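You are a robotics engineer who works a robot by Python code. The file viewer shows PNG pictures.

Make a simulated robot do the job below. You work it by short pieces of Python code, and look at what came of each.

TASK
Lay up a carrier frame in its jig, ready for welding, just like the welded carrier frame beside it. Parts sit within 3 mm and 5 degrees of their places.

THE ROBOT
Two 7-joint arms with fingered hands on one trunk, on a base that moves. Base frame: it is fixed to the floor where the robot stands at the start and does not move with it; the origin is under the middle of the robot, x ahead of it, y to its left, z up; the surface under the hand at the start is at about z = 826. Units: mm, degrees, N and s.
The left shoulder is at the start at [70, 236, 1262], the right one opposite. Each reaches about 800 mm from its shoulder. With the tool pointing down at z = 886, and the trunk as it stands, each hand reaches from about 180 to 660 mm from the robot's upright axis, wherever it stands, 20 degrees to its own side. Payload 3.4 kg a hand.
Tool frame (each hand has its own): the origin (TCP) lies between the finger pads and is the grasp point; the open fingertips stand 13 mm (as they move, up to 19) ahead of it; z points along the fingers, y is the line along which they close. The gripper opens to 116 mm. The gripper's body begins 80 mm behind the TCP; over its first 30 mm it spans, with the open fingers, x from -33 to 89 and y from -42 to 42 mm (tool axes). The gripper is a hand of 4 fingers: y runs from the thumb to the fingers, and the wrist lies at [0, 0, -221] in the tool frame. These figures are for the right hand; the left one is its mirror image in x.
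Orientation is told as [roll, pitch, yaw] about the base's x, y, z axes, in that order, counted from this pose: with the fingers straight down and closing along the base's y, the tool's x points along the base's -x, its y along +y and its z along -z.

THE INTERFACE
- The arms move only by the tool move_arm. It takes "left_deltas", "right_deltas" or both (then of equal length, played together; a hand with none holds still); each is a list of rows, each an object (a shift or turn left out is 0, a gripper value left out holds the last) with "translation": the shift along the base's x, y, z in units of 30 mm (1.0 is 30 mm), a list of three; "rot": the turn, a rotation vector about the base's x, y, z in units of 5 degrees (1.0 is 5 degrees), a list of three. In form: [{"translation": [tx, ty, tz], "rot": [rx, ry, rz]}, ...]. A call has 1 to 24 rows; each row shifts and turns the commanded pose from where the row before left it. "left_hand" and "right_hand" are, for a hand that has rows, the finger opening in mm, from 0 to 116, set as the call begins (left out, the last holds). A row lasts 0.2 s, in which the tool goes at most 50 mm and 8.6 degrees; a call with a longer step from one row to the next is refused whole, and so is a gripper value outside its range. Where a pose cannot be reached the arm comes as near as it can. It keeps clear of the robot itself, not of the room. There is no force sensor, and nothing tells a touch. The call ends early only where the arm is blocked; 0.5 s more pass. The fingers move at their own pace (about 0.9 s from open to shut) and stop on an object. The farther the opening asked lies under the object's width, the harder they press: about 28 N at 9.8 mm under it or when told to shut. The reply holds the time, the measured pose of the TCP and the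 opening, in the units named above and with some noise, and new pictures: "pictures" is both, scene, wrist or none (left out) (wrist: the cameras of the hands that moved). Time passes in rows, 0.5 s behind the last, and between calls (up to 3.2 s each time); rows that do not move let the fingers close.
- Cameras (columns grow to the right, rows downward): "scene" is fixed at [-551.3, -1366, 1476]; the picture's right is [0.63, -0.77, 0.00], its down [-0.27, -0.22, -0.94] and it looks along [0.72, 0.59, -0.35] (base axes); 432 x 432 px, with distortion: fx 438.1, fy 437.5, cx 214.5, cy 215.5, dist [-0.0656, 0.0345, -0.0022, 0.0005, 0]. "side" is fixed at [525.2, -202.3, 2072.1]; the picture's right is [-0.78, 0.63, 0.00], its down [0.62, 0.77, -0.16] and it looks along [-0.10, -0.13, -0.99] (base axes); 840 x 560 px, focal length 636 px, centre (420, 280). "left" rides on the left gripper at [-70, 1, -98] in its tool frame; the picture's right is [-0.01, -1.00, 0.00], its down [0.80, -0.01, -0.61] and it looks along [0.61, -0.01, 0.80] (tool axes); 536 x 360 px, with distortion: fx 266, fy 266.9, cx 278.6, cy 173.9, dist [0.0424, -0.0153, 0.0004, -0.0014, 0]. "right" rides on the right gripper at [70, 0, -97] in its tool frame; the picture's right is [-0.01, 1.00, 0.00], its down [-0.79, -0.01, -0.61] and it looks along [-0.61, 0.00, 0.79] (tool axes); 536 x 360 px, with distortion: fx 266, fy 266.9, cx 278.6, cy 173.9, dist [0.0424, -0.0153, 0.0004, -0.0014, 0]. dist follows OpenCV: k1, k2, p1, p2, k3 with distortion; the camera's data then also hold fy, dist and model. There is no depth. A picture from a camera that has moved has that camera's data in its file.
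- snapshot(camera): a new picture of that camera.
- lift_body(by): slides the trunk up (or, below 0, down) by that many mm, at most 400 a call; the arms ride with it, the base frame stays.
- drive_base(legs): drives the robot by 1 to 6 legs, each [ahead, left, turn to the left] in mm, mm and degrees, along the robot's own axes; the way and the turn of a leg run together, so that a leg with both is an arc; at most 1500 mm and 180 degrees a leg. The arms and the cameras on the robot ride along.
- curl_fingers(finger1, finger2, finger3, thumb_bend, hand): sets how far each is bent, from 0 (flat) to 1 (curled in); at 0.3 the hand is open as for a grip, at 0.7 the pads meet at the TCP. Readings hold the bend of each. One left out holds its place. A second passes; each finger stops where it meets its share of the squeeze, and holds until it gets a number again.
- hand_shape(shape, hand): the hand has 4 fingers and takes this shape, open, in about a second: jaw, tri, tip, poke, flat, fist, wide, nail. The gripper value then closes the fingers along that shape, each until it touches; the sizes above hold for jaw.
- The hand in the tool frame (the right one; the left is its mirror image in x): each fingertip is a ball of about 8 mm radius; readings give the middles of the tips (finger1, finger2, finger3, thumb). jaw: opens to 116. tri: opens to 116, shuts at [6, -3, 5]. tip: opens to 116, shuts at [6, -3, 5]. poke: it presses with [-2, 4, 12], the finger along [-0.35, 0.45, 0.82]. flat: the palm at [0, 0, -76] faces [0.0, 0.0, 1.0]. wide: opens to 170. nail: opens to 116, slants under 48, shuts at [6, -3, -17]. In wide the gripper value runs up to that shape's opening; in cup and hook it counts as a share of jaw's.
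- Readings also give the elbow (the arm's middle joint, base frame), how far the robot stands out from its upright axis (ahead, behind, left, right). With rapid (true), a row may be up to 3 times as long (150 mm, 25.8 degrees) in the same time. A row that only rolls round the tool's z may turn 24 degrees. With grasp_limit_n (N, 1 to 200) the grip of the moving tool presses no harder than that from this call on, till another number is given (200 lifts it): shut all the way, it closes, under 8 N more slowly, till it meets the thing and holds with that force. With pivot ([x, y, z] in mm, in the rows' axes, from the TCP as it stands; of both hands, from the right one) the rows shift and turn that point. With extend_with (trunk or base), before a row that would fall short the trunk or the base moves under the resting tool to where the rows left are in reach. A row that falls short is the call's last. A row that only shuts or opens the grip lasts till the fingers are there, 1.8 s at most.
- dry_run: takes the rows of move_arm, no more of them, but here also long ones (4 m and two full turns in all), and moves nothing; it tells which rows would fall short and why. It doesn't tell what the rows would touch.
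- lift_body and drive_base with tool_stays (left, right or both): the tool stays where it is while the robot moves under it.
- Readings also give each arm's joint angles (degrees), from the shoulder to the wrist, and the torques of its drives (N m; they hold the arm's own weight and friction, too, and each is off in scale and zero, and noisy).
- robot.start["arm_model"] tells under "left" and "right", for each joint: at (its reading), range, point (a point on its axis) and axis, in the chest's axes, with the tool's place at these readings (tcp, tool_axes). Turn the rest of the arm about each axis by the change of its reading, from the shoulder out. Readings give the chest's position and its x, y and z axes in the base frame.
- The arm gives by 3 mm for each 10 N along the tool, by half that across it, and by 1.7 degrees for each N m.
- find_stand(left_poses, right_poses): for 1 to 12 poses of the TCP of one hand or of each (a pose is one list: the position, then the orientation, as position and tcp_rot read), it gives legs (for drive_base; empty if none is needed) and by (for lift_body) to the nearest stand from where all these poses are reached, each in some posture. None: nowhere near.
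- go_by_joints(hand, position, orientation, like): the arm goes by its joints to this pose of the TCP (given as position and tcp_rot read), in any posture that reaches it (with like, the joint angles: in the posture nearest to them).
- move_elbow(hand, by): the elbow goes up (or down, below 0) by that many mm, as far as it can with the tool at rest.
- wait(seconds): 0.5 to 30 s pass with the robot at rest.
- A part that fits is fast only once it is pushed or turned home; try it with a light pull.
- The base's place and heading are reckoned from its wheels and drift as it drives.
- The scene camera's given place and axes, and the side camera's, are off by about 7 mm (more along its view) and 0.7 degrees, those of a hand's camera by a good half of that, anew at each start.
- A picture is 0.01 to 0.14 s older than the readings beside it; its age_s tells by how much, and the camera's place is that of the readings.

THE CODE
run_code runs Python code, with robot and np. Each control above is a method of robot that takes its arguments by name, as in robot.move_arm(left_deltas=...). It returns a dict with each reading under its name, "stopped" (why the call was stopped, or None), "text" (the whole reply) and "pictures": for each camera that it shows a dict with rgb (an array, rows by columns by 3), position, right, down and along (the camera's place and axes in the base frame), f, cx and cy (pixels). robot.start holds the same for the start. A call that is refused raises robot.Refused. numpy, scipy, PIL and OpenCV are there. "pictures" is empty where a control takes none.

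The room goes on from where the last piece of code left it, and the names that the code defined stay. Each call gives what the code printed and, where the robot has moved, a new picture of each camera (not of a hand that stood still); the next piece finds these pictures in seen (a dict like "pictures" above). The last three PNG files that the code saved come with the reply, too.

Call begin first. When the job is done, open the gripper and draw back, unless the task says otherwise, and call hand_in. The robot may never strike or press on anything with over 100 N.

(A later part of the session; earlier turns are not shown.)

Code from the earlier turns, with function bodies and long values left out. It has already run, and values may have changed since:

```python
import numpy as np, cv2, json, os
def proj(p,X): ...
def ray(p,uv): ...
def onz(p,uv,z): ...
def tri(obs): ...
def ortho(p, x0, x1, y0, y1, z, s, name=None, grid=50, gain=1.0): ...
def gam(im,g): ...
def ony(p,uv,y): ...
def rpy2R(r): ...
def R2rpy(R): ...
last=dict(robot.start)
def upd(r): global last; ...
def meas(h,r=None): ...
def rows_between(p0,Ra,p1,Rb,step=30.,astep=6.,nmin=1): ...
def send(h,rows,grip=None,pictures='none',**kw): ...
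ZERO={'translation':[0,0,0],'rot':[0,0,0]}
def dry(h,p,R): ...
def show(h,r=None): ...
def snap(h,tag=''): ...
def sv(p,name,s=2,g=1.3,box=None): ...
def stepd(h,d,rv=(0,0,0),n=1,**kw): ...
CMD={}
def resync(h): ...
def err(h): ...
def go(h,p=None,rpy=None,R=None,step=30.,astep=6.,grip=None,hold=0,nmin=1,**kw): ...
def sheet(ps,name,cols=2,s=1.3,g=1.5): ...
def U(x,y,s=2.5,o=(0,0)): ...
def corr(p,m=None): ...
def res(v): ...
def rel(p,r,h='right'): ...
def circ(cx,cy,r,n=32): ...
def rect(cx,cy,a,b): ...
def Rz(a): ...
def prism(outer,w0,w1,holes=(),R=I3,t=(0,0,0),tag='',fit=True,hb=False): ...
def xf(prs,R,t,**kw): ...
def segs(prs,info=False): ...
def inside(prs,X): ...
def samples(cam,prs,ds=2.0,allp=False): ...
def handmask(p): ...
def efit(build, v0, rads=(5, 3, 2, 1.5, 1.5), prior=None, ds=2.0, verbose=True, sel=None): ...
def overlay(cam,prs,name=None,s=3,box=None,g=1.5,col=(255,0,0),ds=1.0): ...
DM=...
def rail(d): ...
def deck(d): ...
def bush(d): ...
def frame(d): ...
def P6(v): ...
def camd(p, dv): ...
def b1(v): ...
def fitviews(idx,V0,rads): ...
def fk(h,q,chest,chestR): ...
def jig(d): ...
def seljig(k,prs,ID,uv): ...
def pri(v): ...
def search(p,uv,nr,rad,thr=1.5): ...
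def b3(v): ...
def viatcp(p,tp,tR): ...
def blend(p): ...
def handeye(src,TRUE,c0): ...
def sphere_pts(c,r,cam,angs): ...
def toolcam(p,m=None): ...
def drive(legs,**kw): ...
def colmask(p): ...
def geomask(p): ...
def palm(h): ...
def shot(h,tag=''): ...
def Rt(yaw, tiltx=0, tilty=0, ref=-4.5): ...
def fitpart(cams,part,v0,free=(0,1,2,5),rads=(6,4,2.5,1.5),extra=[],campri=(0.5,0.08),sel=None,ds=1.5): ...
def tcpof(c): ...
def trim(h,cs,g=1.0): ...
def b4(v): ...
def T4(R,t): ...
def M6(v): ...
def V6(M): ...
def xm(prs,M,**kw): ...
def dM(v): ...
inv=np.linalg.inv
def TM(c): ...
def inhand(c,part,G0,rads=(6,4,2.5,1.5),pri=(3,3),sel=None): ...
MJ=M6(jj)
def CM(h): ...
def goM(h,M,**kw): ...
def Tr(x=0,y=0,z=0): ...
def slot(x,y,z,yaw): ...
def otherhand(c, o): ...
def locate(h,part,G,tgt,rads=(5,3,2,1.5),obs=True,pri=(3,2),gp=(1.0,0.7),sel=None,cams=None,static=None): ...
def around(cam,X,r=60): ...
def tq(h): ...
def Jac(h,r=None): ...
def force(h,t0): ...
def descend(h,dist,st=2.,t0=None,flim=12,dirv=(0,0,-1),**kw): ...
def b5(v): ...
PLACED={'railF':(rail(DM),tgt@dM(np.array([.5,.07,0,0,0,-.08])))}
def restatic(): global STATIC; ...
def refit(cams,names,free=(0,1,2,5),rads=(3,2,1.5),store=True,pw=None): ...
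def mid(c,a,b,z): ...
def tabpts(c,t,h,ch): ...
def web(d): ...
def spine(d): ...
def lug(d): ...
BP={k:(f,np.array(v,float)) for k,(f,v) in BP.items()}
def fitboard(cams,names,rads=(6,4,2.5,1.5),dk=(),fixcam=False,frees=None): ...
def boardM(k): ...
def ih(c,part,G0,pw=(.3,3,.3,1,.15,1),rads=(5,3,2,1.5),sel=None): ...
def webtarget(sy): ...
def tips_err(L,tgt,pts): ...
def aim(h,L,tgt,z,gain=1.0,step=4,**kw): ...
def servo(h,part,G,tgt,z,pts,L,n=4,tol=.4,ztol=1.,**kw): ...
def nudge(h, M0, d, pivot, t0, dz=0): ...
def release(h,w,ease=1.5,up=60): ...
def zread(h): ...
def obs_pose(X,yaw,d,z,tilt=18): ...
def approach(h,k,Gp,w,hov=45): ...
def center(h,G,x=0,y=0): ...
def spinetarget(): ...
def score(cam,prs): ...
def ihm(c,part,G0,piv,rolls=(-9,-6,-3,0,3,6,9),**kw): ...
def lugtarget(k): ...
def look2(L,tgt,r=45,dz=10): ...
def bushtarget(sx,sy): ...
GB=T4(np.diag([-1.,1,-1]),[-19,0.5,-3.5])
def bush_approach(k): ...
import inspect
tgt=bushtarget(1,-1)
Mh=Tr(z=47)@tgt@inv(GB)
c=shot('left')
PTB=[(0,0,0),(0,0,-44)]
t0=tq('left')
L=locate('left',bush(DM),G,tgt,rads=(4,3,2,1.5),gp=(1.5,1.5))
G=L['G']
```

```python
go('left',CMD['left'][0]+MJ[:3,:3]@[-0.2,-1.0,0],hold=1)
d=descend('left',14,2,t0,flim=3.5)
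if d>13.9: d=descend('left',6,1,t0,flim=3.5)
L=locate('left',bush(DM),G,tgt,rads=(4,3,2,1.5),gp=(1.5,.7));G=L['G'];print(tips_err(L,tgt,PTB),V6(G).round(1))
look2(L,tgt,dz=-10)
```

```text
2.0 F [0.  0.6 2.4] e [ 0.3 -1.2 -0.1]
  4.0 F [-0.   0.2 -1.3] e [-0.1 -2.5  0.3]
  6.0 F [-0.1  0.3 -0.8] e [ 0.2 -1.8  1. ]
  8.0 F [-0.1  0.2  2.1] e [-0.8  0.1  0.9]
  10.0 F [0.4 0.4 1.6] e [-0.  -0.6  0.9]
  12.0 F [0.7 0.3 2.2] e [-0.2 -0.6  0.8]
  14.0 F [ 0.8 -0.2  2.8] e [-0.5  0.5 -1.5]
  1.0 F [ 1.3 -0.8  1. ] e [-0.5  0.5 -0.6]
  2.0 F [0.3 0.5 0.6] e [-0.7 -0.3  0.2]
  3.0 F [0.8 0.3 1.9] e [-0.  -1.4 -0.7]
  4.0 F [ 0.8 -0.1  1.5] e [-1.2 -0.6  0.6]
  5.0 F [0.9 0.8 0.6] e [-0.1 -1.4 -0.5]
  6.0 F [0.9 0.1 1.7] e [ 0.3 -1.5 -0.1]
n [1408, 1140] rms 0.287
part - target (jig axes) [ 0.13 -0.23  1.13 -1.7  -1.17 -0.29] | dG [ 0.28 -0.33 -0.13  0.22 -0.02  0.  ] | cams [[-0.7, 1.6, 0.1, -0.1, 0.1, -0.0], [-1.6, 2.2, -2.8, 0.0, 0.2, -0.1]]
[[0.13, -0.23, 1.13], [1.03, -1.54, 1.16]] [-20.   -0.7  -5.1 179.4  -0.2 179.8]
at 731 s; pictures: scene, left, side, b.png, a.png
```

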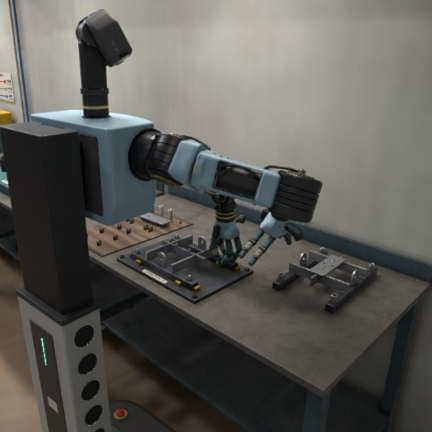

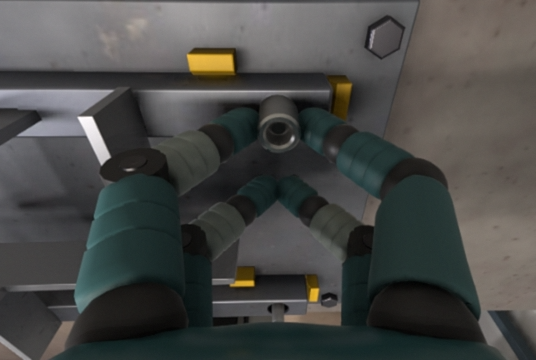

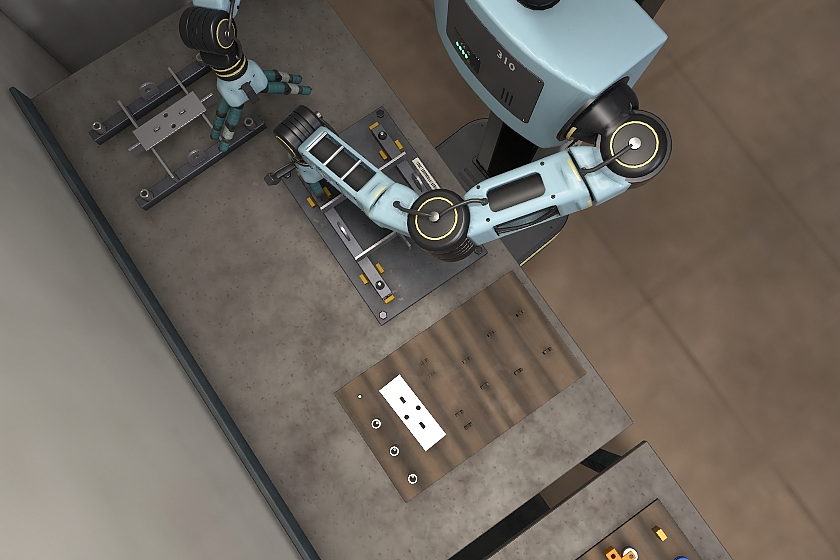

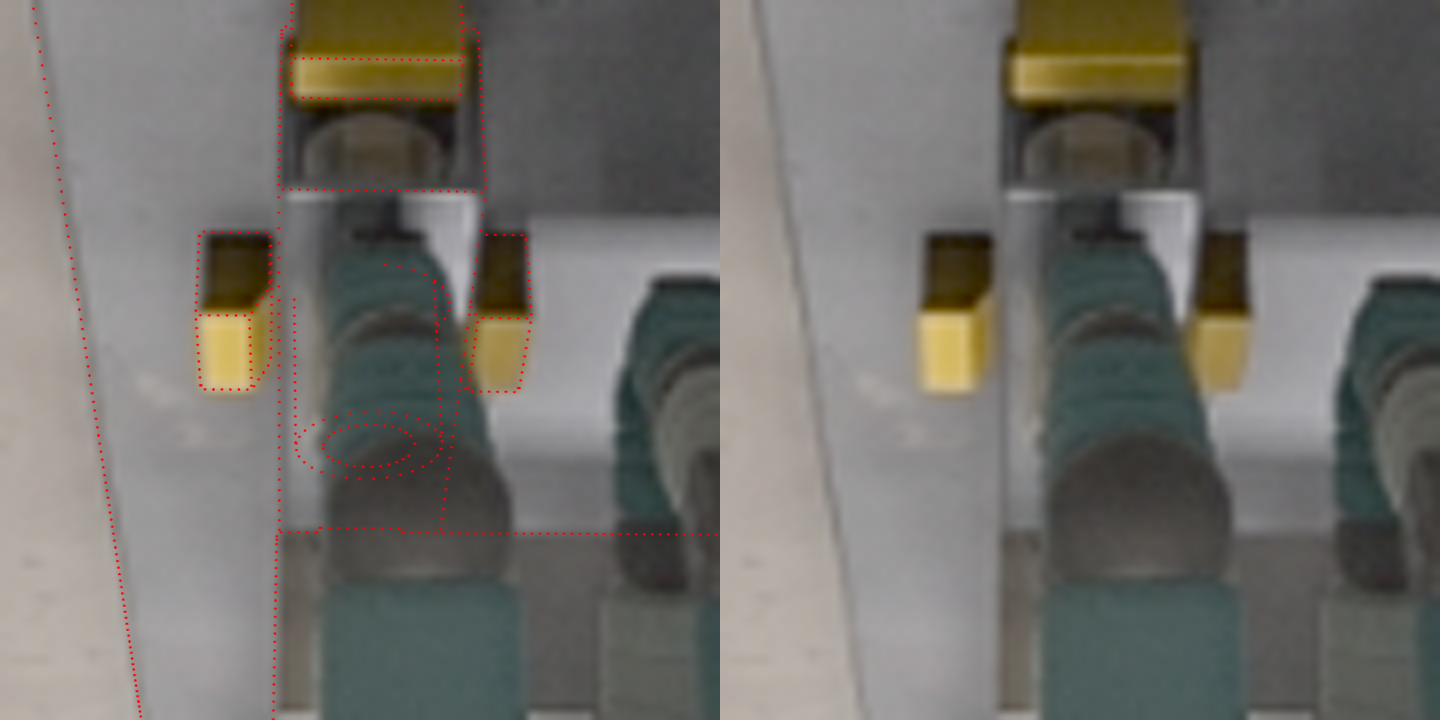

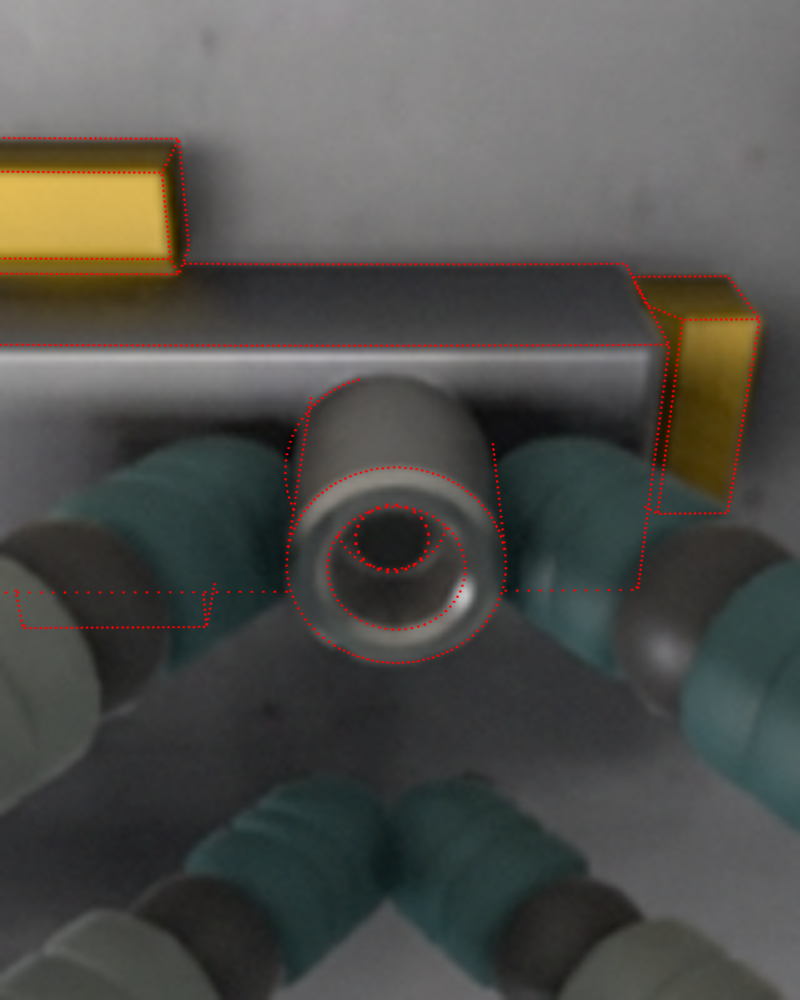

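```python
send('left',[ZERO]*6,grip=30)
go('left',CMD['left'][0]+[0,0,12],step=4);go('left',CMD['left'][0]+[0,0,28],step=14,hold=2)
PLACED['bFR']=(bush(DM),tgt.copy());restatic()
cl=shot('left');cr=shot('right');cr['mask']=cr['mask']|otherhand(cr,cl)
B=refit([cl,cr],['bFR'],[0,1,2])
print(V6(inv(tgt)@PLACED['bFR'][1]).round(2))
look2({'B':B},tgt,dz=-10)
```

```text
n [1728, 1334] rms 0.281
bFR [  87.93 -125.34   44.83    0.      0.     -0.  ]
cams [[-0.9, 0.7, -0.6, -0.1, 0.1, -0.1], [-1.5, 2.2, -2.8, 0.1, 0.2, -0.1]]
[ 0.43 -0.34  0.83  0.    0.   -0.  ]
at 736 s; pictures: scene, left, side, b.png, a.png
```

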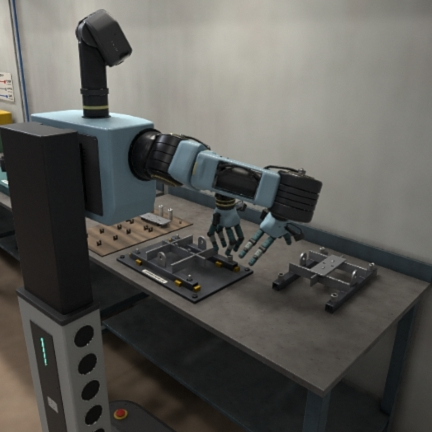

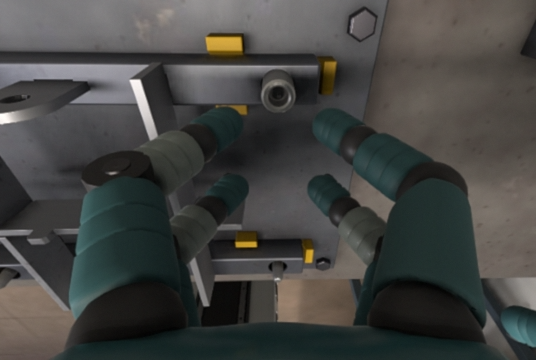

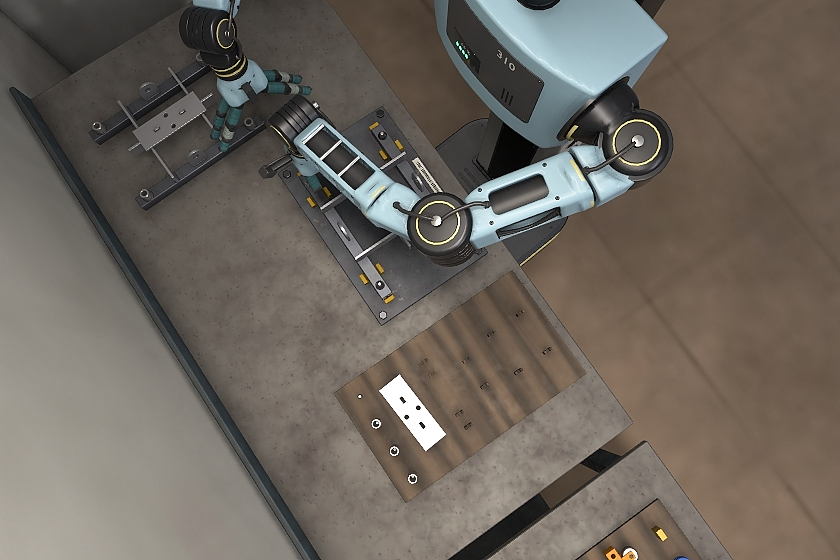

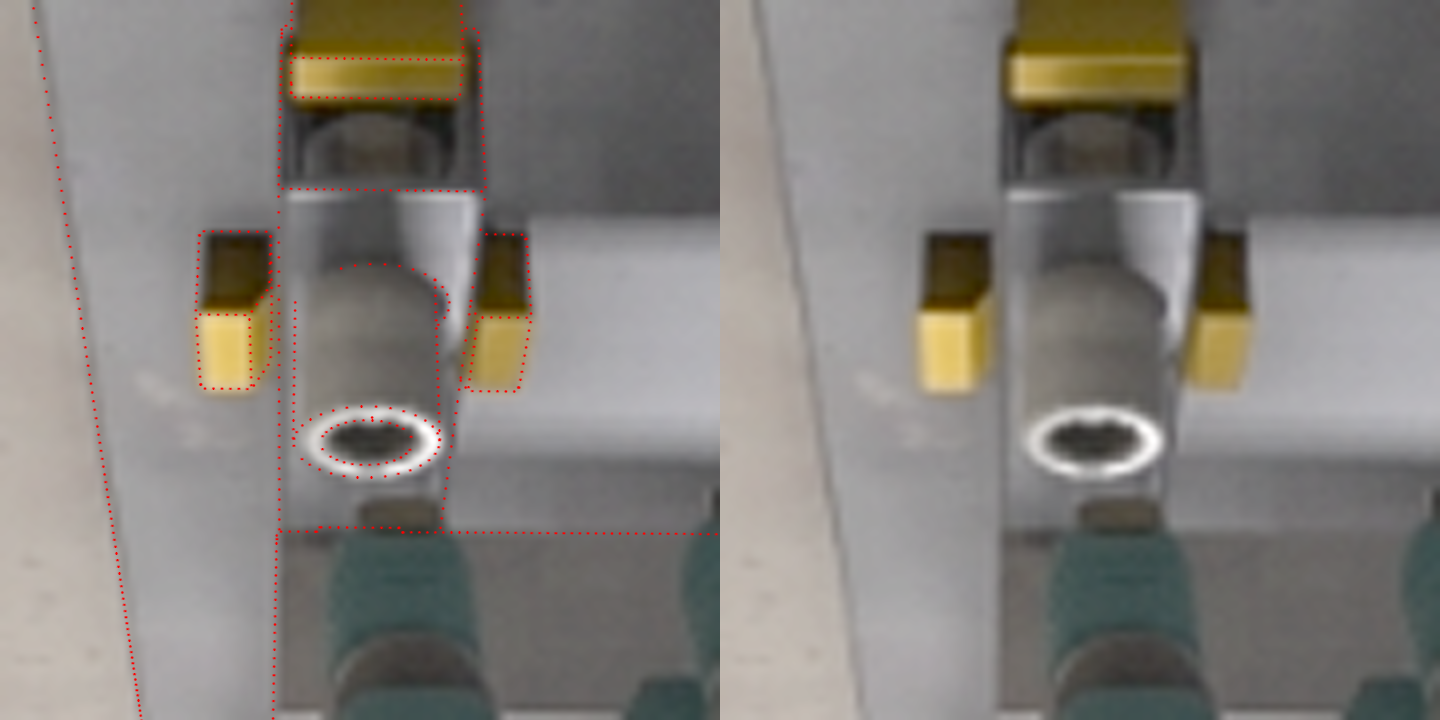

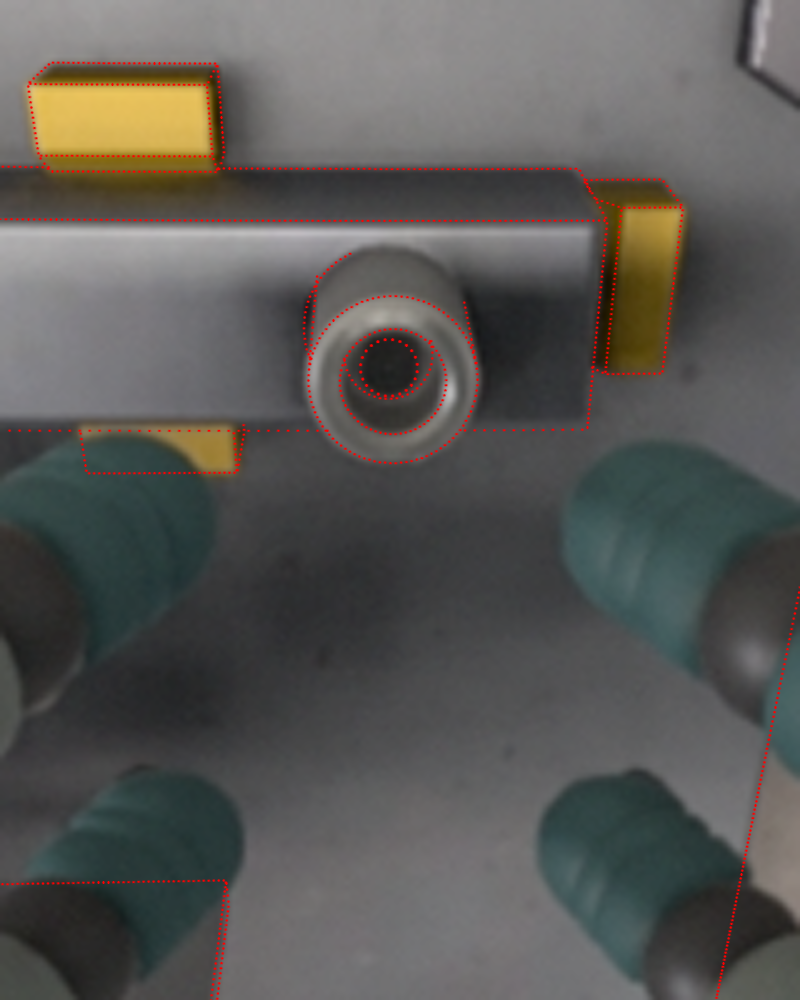

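```python
GB[:3,3]=[-18.8,-0.4,-3.5]
def bush_pick(k):
    M=boardM(k)@inv(GB)
    go('left',np.r_[CMD['left'][0][:2],945],step=20)
    go('left',np.r_[M[:2,3],945],R=M[:3,:3],step=35,grip=33)
    G=bush_approach(k)
    send('left',[ZERO]*4,grip=22,grasp_limit_n=4)
    for i in range(3):
        c=shot('left');G=ih(c,bush(DM),G,pw=(2,2,.5,.2,.2,.01));e=G[:2,3]-GB[:2,3]
        if abs(e[0])<.6 and abs(e[1])<.8: break
        R=CMD['left'][1];go('left',CMD['left'][0]+.6*(R[:,0]*e[0]+R[:,1]*e[1]),hold=1)
    send('left',[ZERO]*8,grip=0,grasp_limit_n=4)
    c=shot('left');G=ih(c,bush(DM),G,pw=(2,2,1,1,3,.01));print(last['left_fingertips'],last['left_grip_width'])
    overlay(toolcam(c['raw']),xm(bush(DM),G),'a.png',5,(170,20,390,220),g=1.2)
    return G
tgt=bushtarget(-1,-1)
p,R=obs_pose(tgt[:3,3],137,170,930,15);print(p,dry('right',p,R))
G=bush_pick('b3')
```

```text
[ 389.64510292 -733.83101499  930.        ] every row is in reach
right fingertips at the last pose, as now bent (base frame): [[341.0, -816.0, 937.0], [314.0, -791.0, 947.0], [444.0, -652.0, 947.0], [469.0, -677.0, 938.0]]
n [143] rms 0.233
b3 [ 627.  -179.   868.5    0.     0.    -4.3]
{} [[0.0, -0.0, -0.1, -0.0, -0.0, 0.0]]
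trim left [ 0.54  0.49 -0.18] [-0.02  0.15 -0.09]
left [607.3, -177.6, 865.1] [0.0, 0.1, -4.4] grip 31.9 q [74.0, 35.9, -95.6, 53.7, -91.7, 70.2, -75.8] elb [323.3, -110.8, 1191.4] chest [30.1, -486.1, 1259.6]
in hand [-1.9600e+01 -1.3900e+00 -3.5800e+00  1.7999e+02 -1.0000e-02  1.7994e+02] d [ 0.61 -0.98  0.42  0.    0.14  0.  ]
in hand [-1.9010e+01 -3.8000e-01 -3.3300e+00  1.7999e+02 -4.0000e-02  1.7990e+02] d [-0.5  -0.74  0.41 -0.03  0.15 -0.  ]
in hand [-1.9220e+01 -3.9000e-01 -3.7800e+00  1.7998e+02 -1.3000e-01  1.7990e+02] d [ 0.22 -0.01  0.45 -0.01  0.09 -0.  ]
in hand [ -20.53   -0.89   -4.83 -179.6    -1.42  179.9 ] d [ 1.3  -0.5   1.05  0.41  1.29  0.  ]
[[-18.8, 14.5, 4.8], [18.1, 7.4, 4.4], [19.3, -6.7, 3.5], [-19.3, -14.7, 5.1]] 8.6
at 750 s; pictures: scene, left, side, b.png, a.png
```

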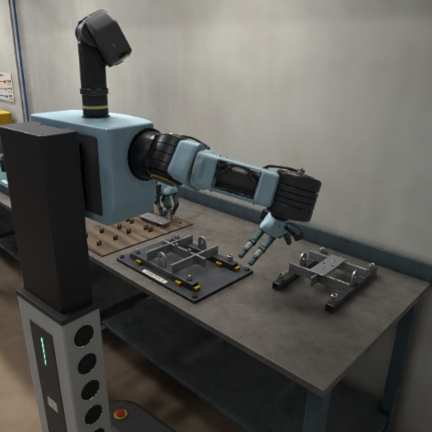

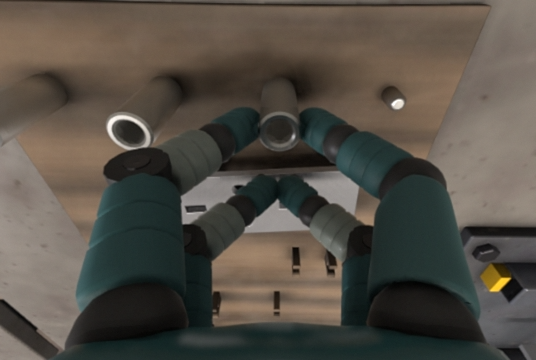

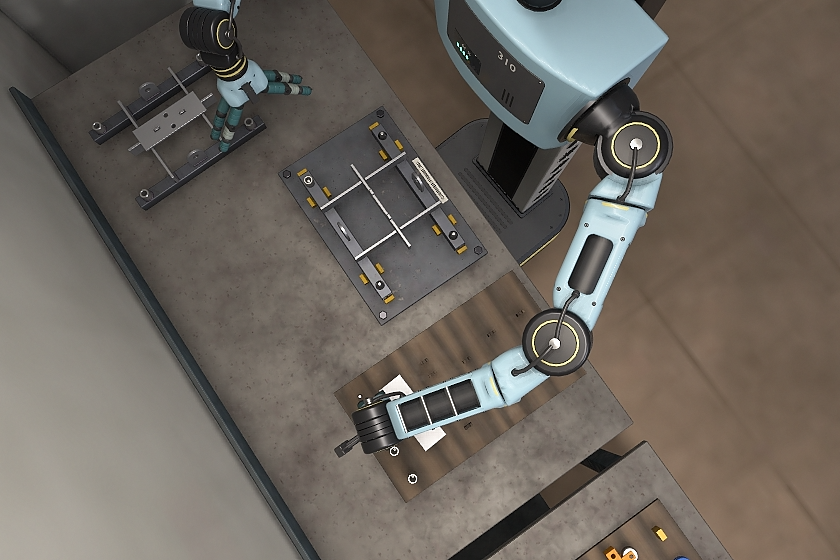

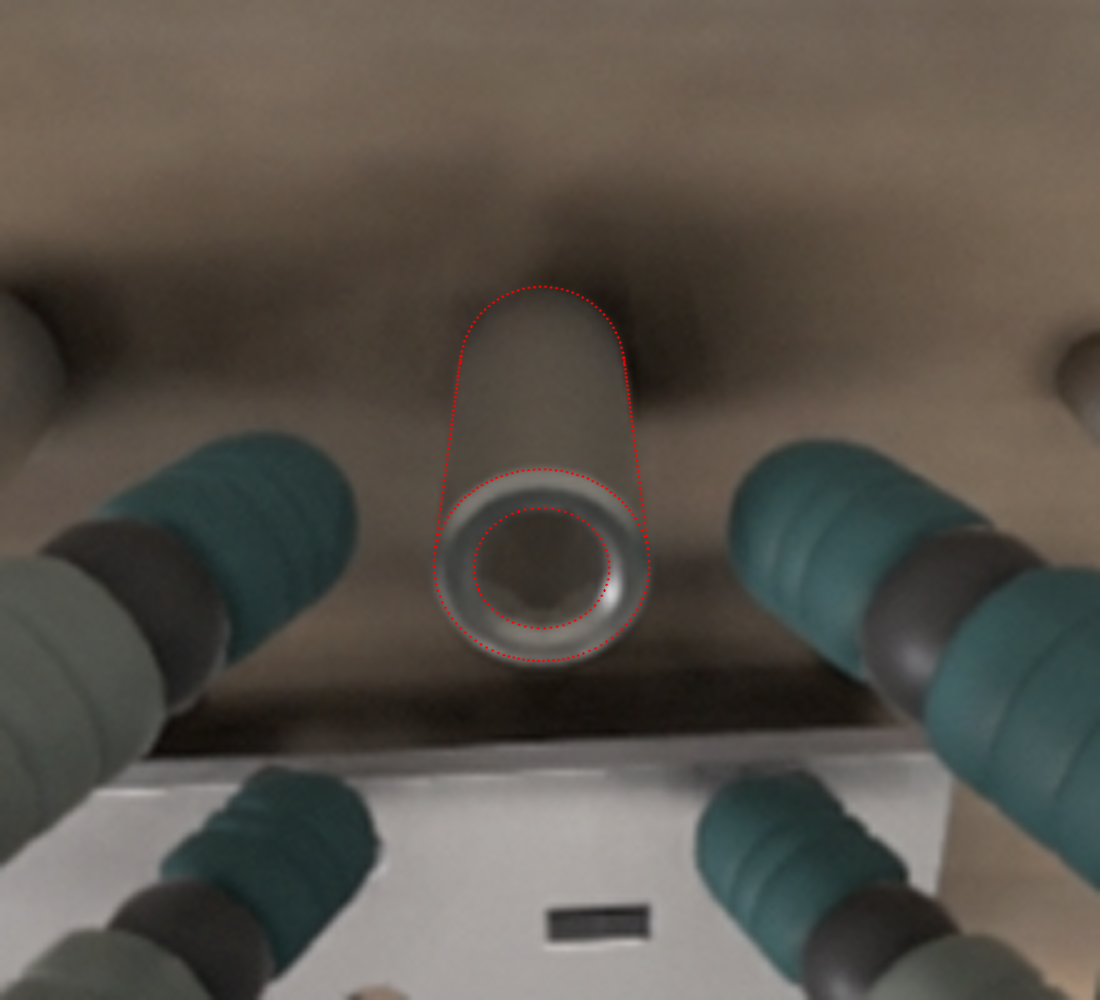

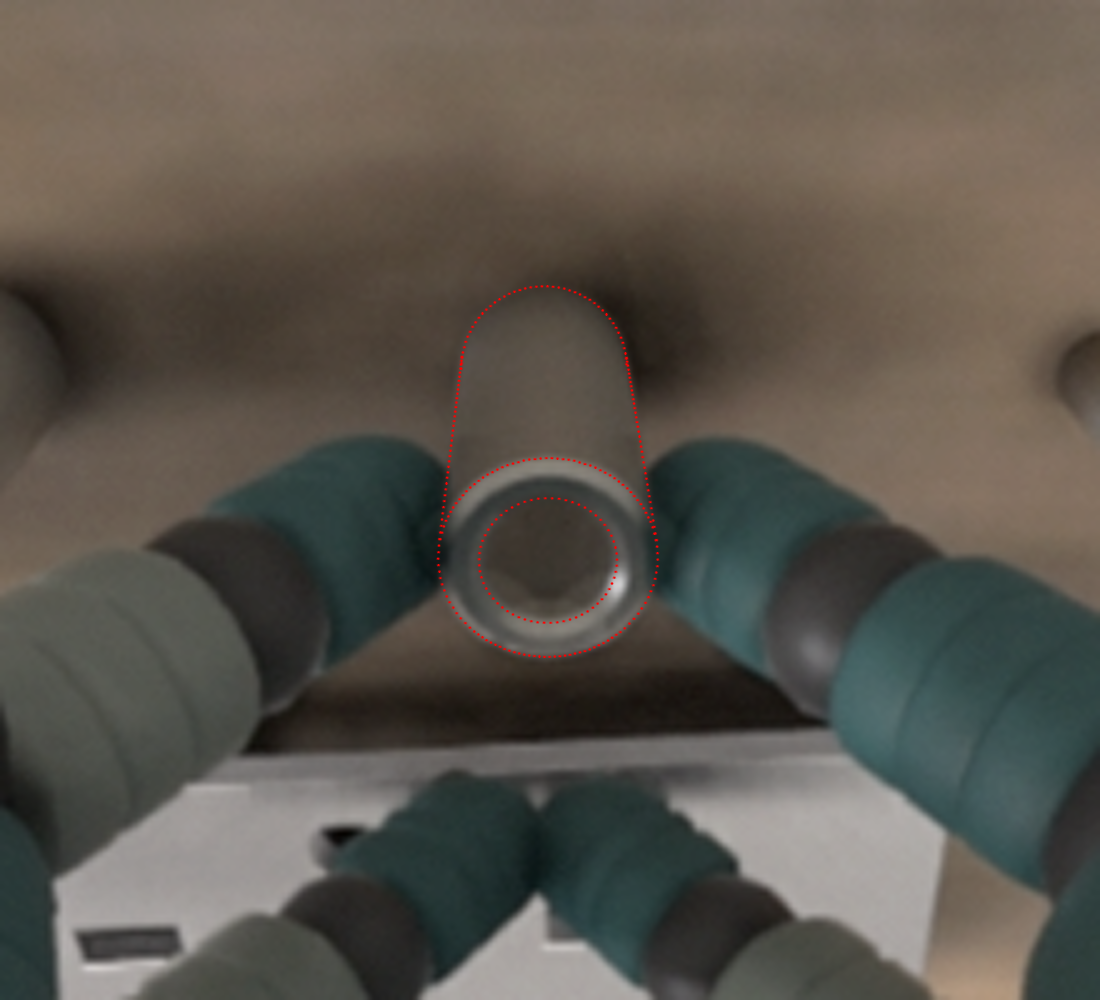

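```python
send('left',[ZERO]*5,grip=23)
R=CMD['left'][1];go('left',CMD['left'][0]-1.0*R[:,0],hold=1)
G0=GB.copy();G0[:3,3]=[-18.3,-.4,-3.8]
c=shot('left');G=ih(c,bush(DM),G0,pw=(2,2,.5,.2,.2,.01))
send('left',[ZERO]*8,grip=0,grasp_limit_n=4)
c=shot('left');G=ih(c,bush(DM),G,pw=(2,2,1,1,3,.01));print(last['left_fingertips'],last['left_grip_width'])
go('left',CMD['left'][0]+[0,0,4],step=2,hold=8)
c=shot('left');G=ih(c,bush(DM),G,pw=(2,2,1,1,3,.01));print(last['left_fingertips'],last['left_grip_width'])
overlay(toolcam(c['raw']),xm(bush(DM),G),'a.png',5,(170,20,390,220),g=1.2)
```

```text
in hand [-1.8430e+01 -5.4000e-01 -4.2700e+00 -1.7999e+02 -1.2000e-01  1.8000e+02] d [ 0.13 -0.14  0.47  0.01  0.12 -0.  ]
in hand [-1.9000e+01  1.5000e-01 -5.1800e+00 -1.7904e+02 -6.5000e-01  1.8000e+02] d [0.56 0.68 0.91 0.95 0.53 0.  ]
[[-19.1, 16.0, 4.1], [18.8, 6.5, 3.7], [19.3, -6.1, 3.8], [-19.4, -14.0, 5.1]] 9.0
in hand [-1.913e+01  6.000e-02 -5.480e+00 -1.788e+02 -6.800e-01  1.800e+02] d [ 0.13 -0.08  0.31  0.24  0.02  0.  ]
[[-19.1, 16.0, 4.1], [18.8, 6.5, 3.7], [19.3, -6.1, 3.8], [-19.4, -14.0, 5.1]] 9.0
at 758 s; pictures: scene, left, side, a.png
```

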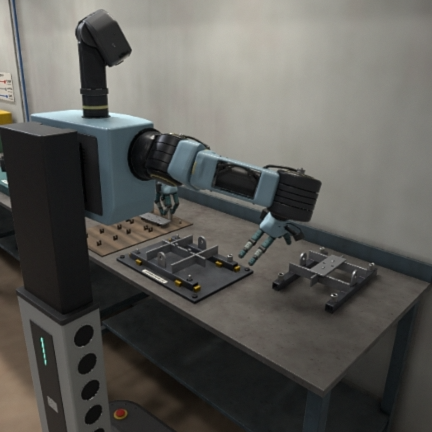

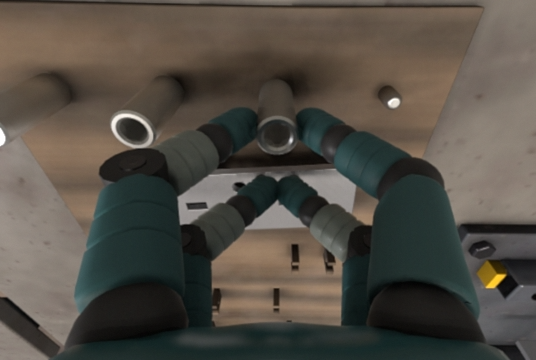

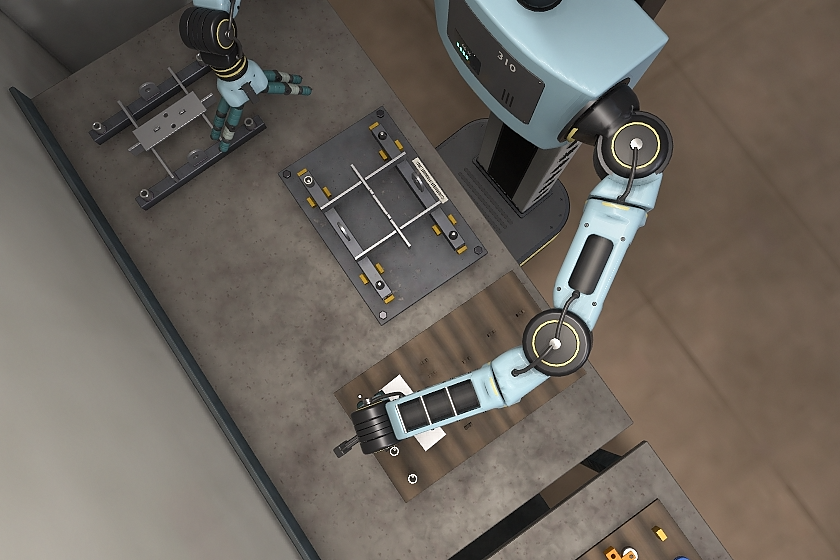

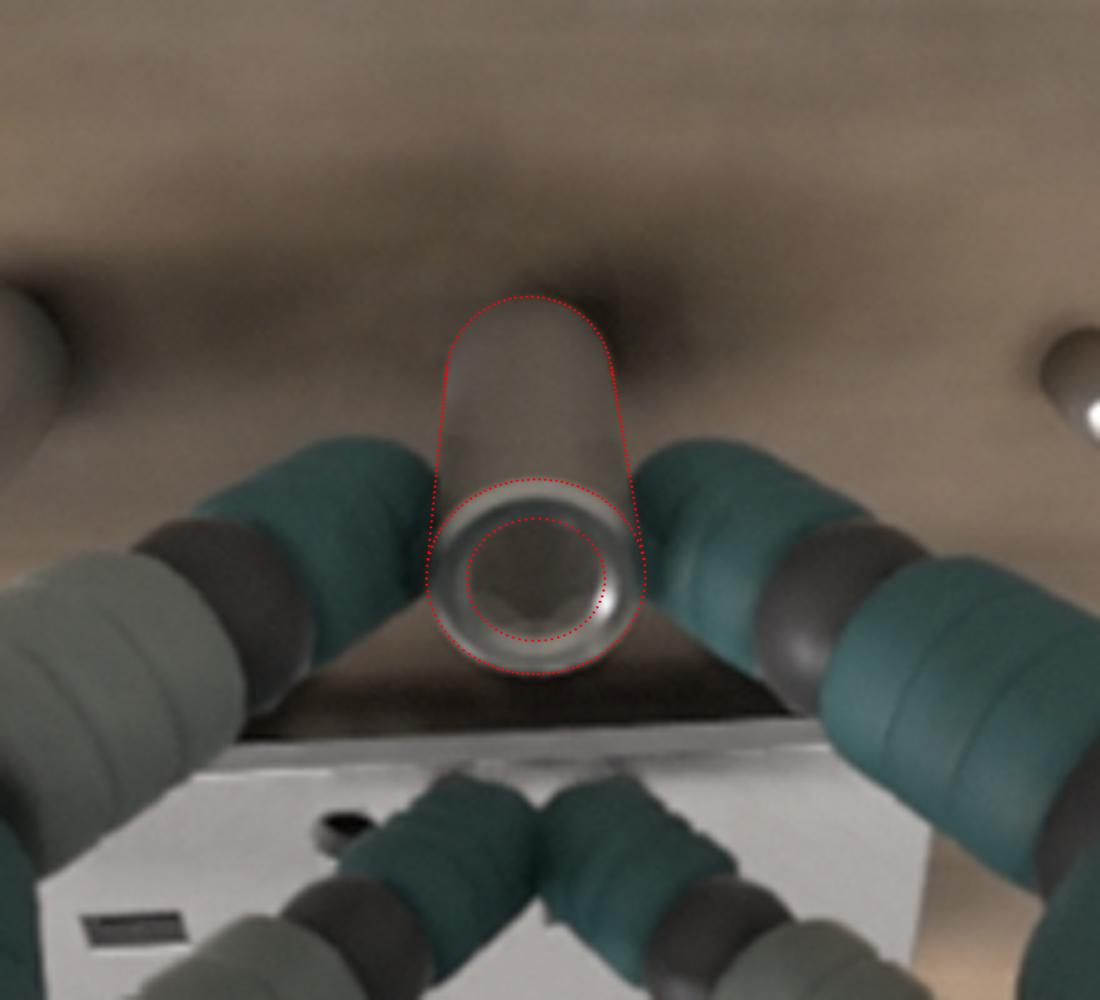

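```python
del BP['b3']
p,R=obs_pose(tgt[:3,3],137,175,930,15)
go('right',p,R=R,step=20)
def bush_carry(tgt,G):
    go('left',CMD['left'][0]+[0,0,16],step=6)
    go('left',np.r_[CMD['left'][0][:2],962],step=14)
    Mh=Tr(z=47)@tgt@inv(GB);Mh[2,3]=tgt[2,3]+47+G[2,3]
    go('left',np.r_[Mh[:2,3],962],step=24)
    go('left',Mh[:3,3],step=12,hold=2)
    c=shot('left');G=ih(c,bush(DM),G,pw=(2,2,1,2,3,.01));print(last['left_fingertips'],last['left_grip_width'])
    L=locate('left',bush(DM),G,tgt);print(tips_err(L,tgt,PTB));look2(L,tgt);return L
L=bush_carry(tgt,G)
```

```text
in hand [-19.36   0.28  -4.67 179.76  -1.34 179.99] d [ 0.23  0.2  -0.81 -1.45  0.66 -0.  ]
[[-19.1, 16.2, 4.8], [18.8, 6.5, 3.7], [19.3, -6.1, 3.8], [-19.4, -14.0, 5.1]] 9.0
n [1697, 1843] rms 0.263
part - target (jig axes) [-0.71  1.02 45.99 -0.8   1.13 -0.12] | dG [-0.23  0.03 -0.46 -0.14 -0.04 -0.04] | cams [[-0.6, 2.2, -0.1, -0.2, 0.1, -0.0], [-1.8, 1.4, -2.9, -0.0, 0.2, -0.1]]
[[-0.71, 1.02, 45.99], [-1.58, 0.41, 46.0]]
at 772 s; pictures: scene, right, left, side, b.png, a.png
```

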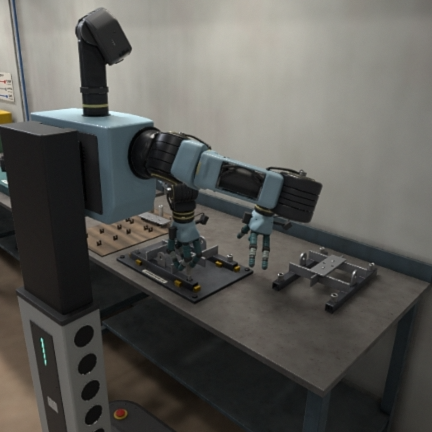

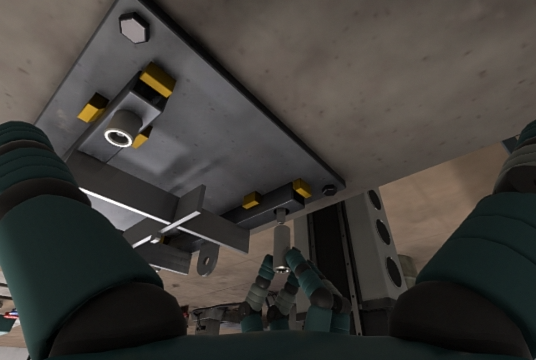

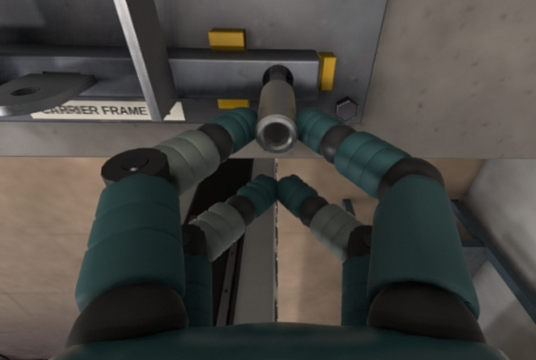

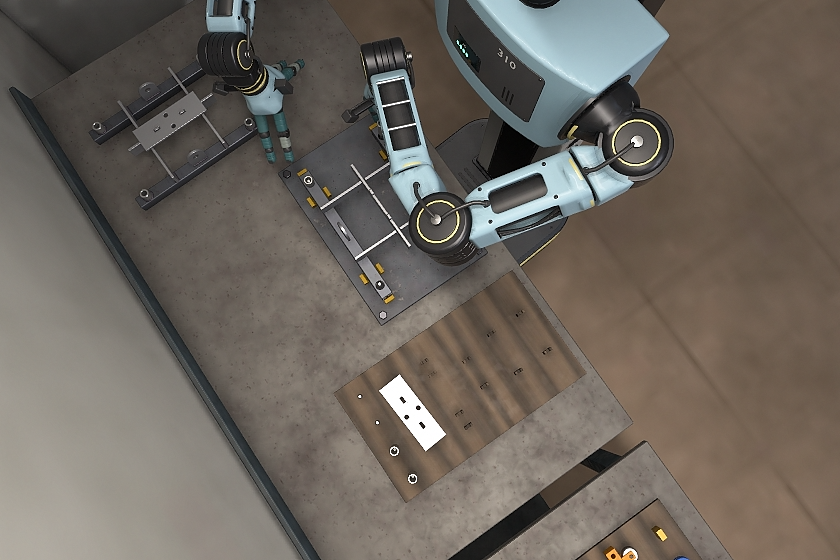

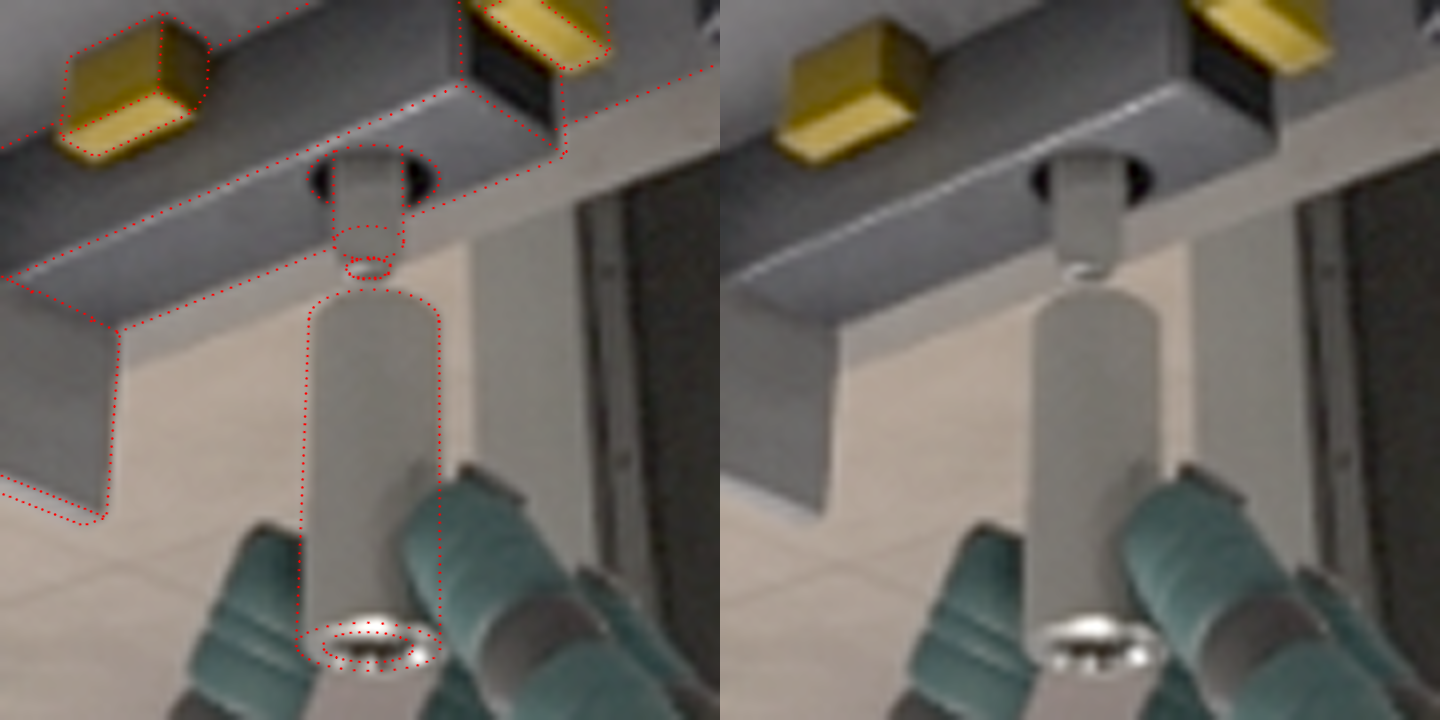

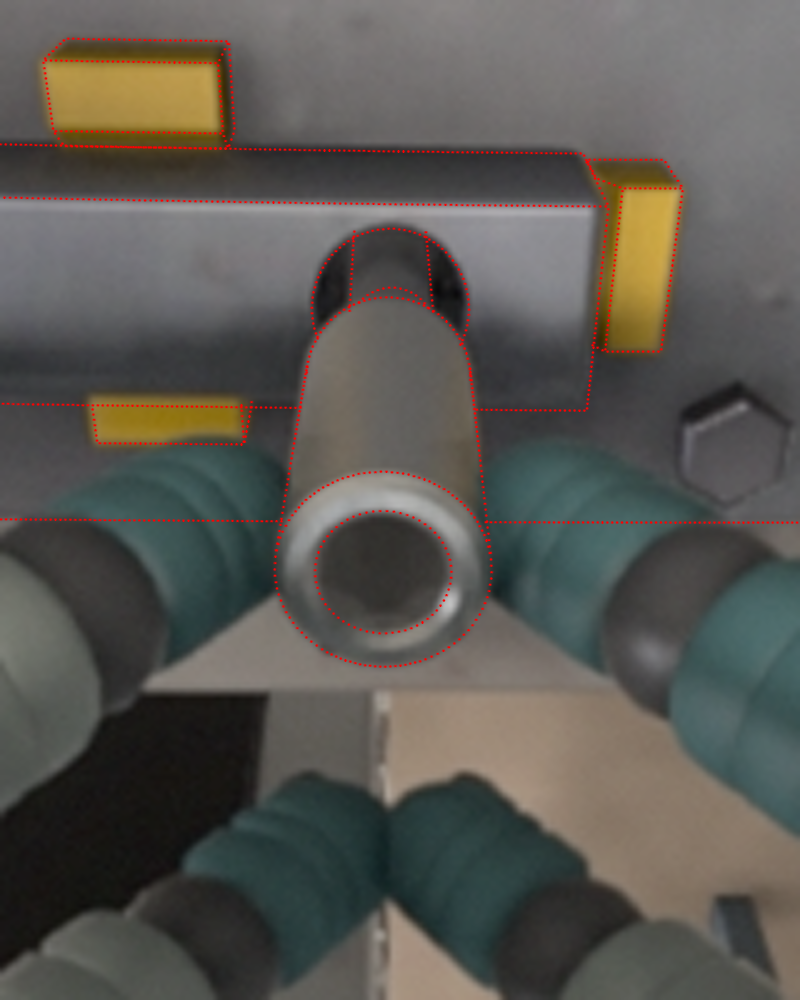

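```python
def bush_insert(L,tgt):
    G=L['G']
    aim('left',L,tgt,42,gain=.8,step=3)
    L=locate('left',bush(DM),G,tgt,rads=(3,2,1.5),gp=(1,1.5));G=L['G'];print(tips_err(L,tgt,PTB))
    aim('left',L,tgt,40,gain=.5,step=3)
    t0=tq('left')
    d=descend('left',12,3,t0,flim=4)
    L=locate('left',bush(DM),G,tgt,rads=(3,2,1.5),gp=(1,1.5));G=L['G'];te=np.array(tips_err(L,tgt,PTB));print(te.tolist())
    if d<12 or te[1,2]>29.5: look2(L,tgt);return L
    go('left',CMD['left'][0]-MJ[:3,:3]@np.r_[.5*te[0,:2],0],hold=1)
    t0=tq('left')
    d=descend('left',8,1,t0,flim=3.5)
    L=locate('left',bush(DM),G,tgt,rads=(4,3,2,1.5),gp=(1.5,1.));print(tips_err(L,tgt,PTB),V6(L['G']).round(1))
    look2(L,tgt);return L
L=bush_insert(L,tgt)
```

```text
n [1633, 1831] rms 0.260
part - target (jig axes) [ 4.000e-02  7.000e-02  4.262e+01 -1.000e-02  5.200e-01 -2.600e-01] | dG [ 0.13  0.03  0.29 -0.02  0.06 -0.15] | cams [[-0.9, 1.9, 0.4, -0.2, 0.1, -0.1], [-1.8, 1.4, -2.9, -0.0, 0.2, -0.1]]
[[0.04, 0.07, 42.62], [-0.36, 0.06, 42.63]]
  3.0 F [ 0.2 -0.5  0.6] e [-1.1 -2.7  0. ]
  6.0 F [ 0.1 -0.2  2.3] e [ 0.  -1.5  0.4]
  9.0 F [-0.  -0.2  1. ] e [-2.  -1.4 -0.6]
  12.0 F [-0.1  0.3  2.2] e [-0.7 -2.2  0.4]
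n [1440, 1801] rms 0.266
part - target (jig axes) [ 0.3  -0.34 27.8  -0.16 -0.67 -0.39] | dG [-0.15  0.05 -0.44 -0.12 -0.54 -0.1 ] | cams [[-0.2, 2.6, 0.8, -0.2, 0.1, -0.0], [-1.8, 1.4, -2.9, -0.0, 0.2, -0.1]]
[[0.3, -0.34, 27.8], [0.82, -0.47, 27.8]]
  1.0 F [-0.   0.4  0.4] e [-1.4 -1.1  0.9]
  2.0 F [0.1 0.6 1.3] e [-0.3 -1.5 -0.2]
  3.0 F [ 0.   0.6 -0. ] e [-1.5 -1.4 -0.3]
  4.0 F [0.1 0.5 1.9] e [-1.2 -0.5  0.8]
  5.0 F [ 0.4  0.4 -0.1] e [-0.1 -2.8 -0.4]
  6.0 F [0.5 1.1 2.5] e [-1.3 -3.4  0.3]
  7.0 F [0.7 0.7 1.4] e [-1.5 -2.9  0.9]
  8.0 F [0.3 1.1 2.7] e [-0.4 -2.6  0.4]
n [1376, 1776] rms 0.260
part - target (jig axes) [-0.57 -0.36 18.97  0.39 -0.75 -0.37] | dG [-0.16  0.01 -0.04  0.46 -0.09 -0.04] | cams [[-0.8, 2.3, -0.3, -0.1, 0.1, -0.0], [-1.8, 1.4, -2.9, -0.0, 0.2, -0.1]]
[[-0.57, -0.36, 18.97], [0.01, -0.06, 18.97]] [ -18.9    0.4   -4.   179.9   -0.7 -179.7]
at 783 s; pictures: scene, left, side, b.png, a.png
```

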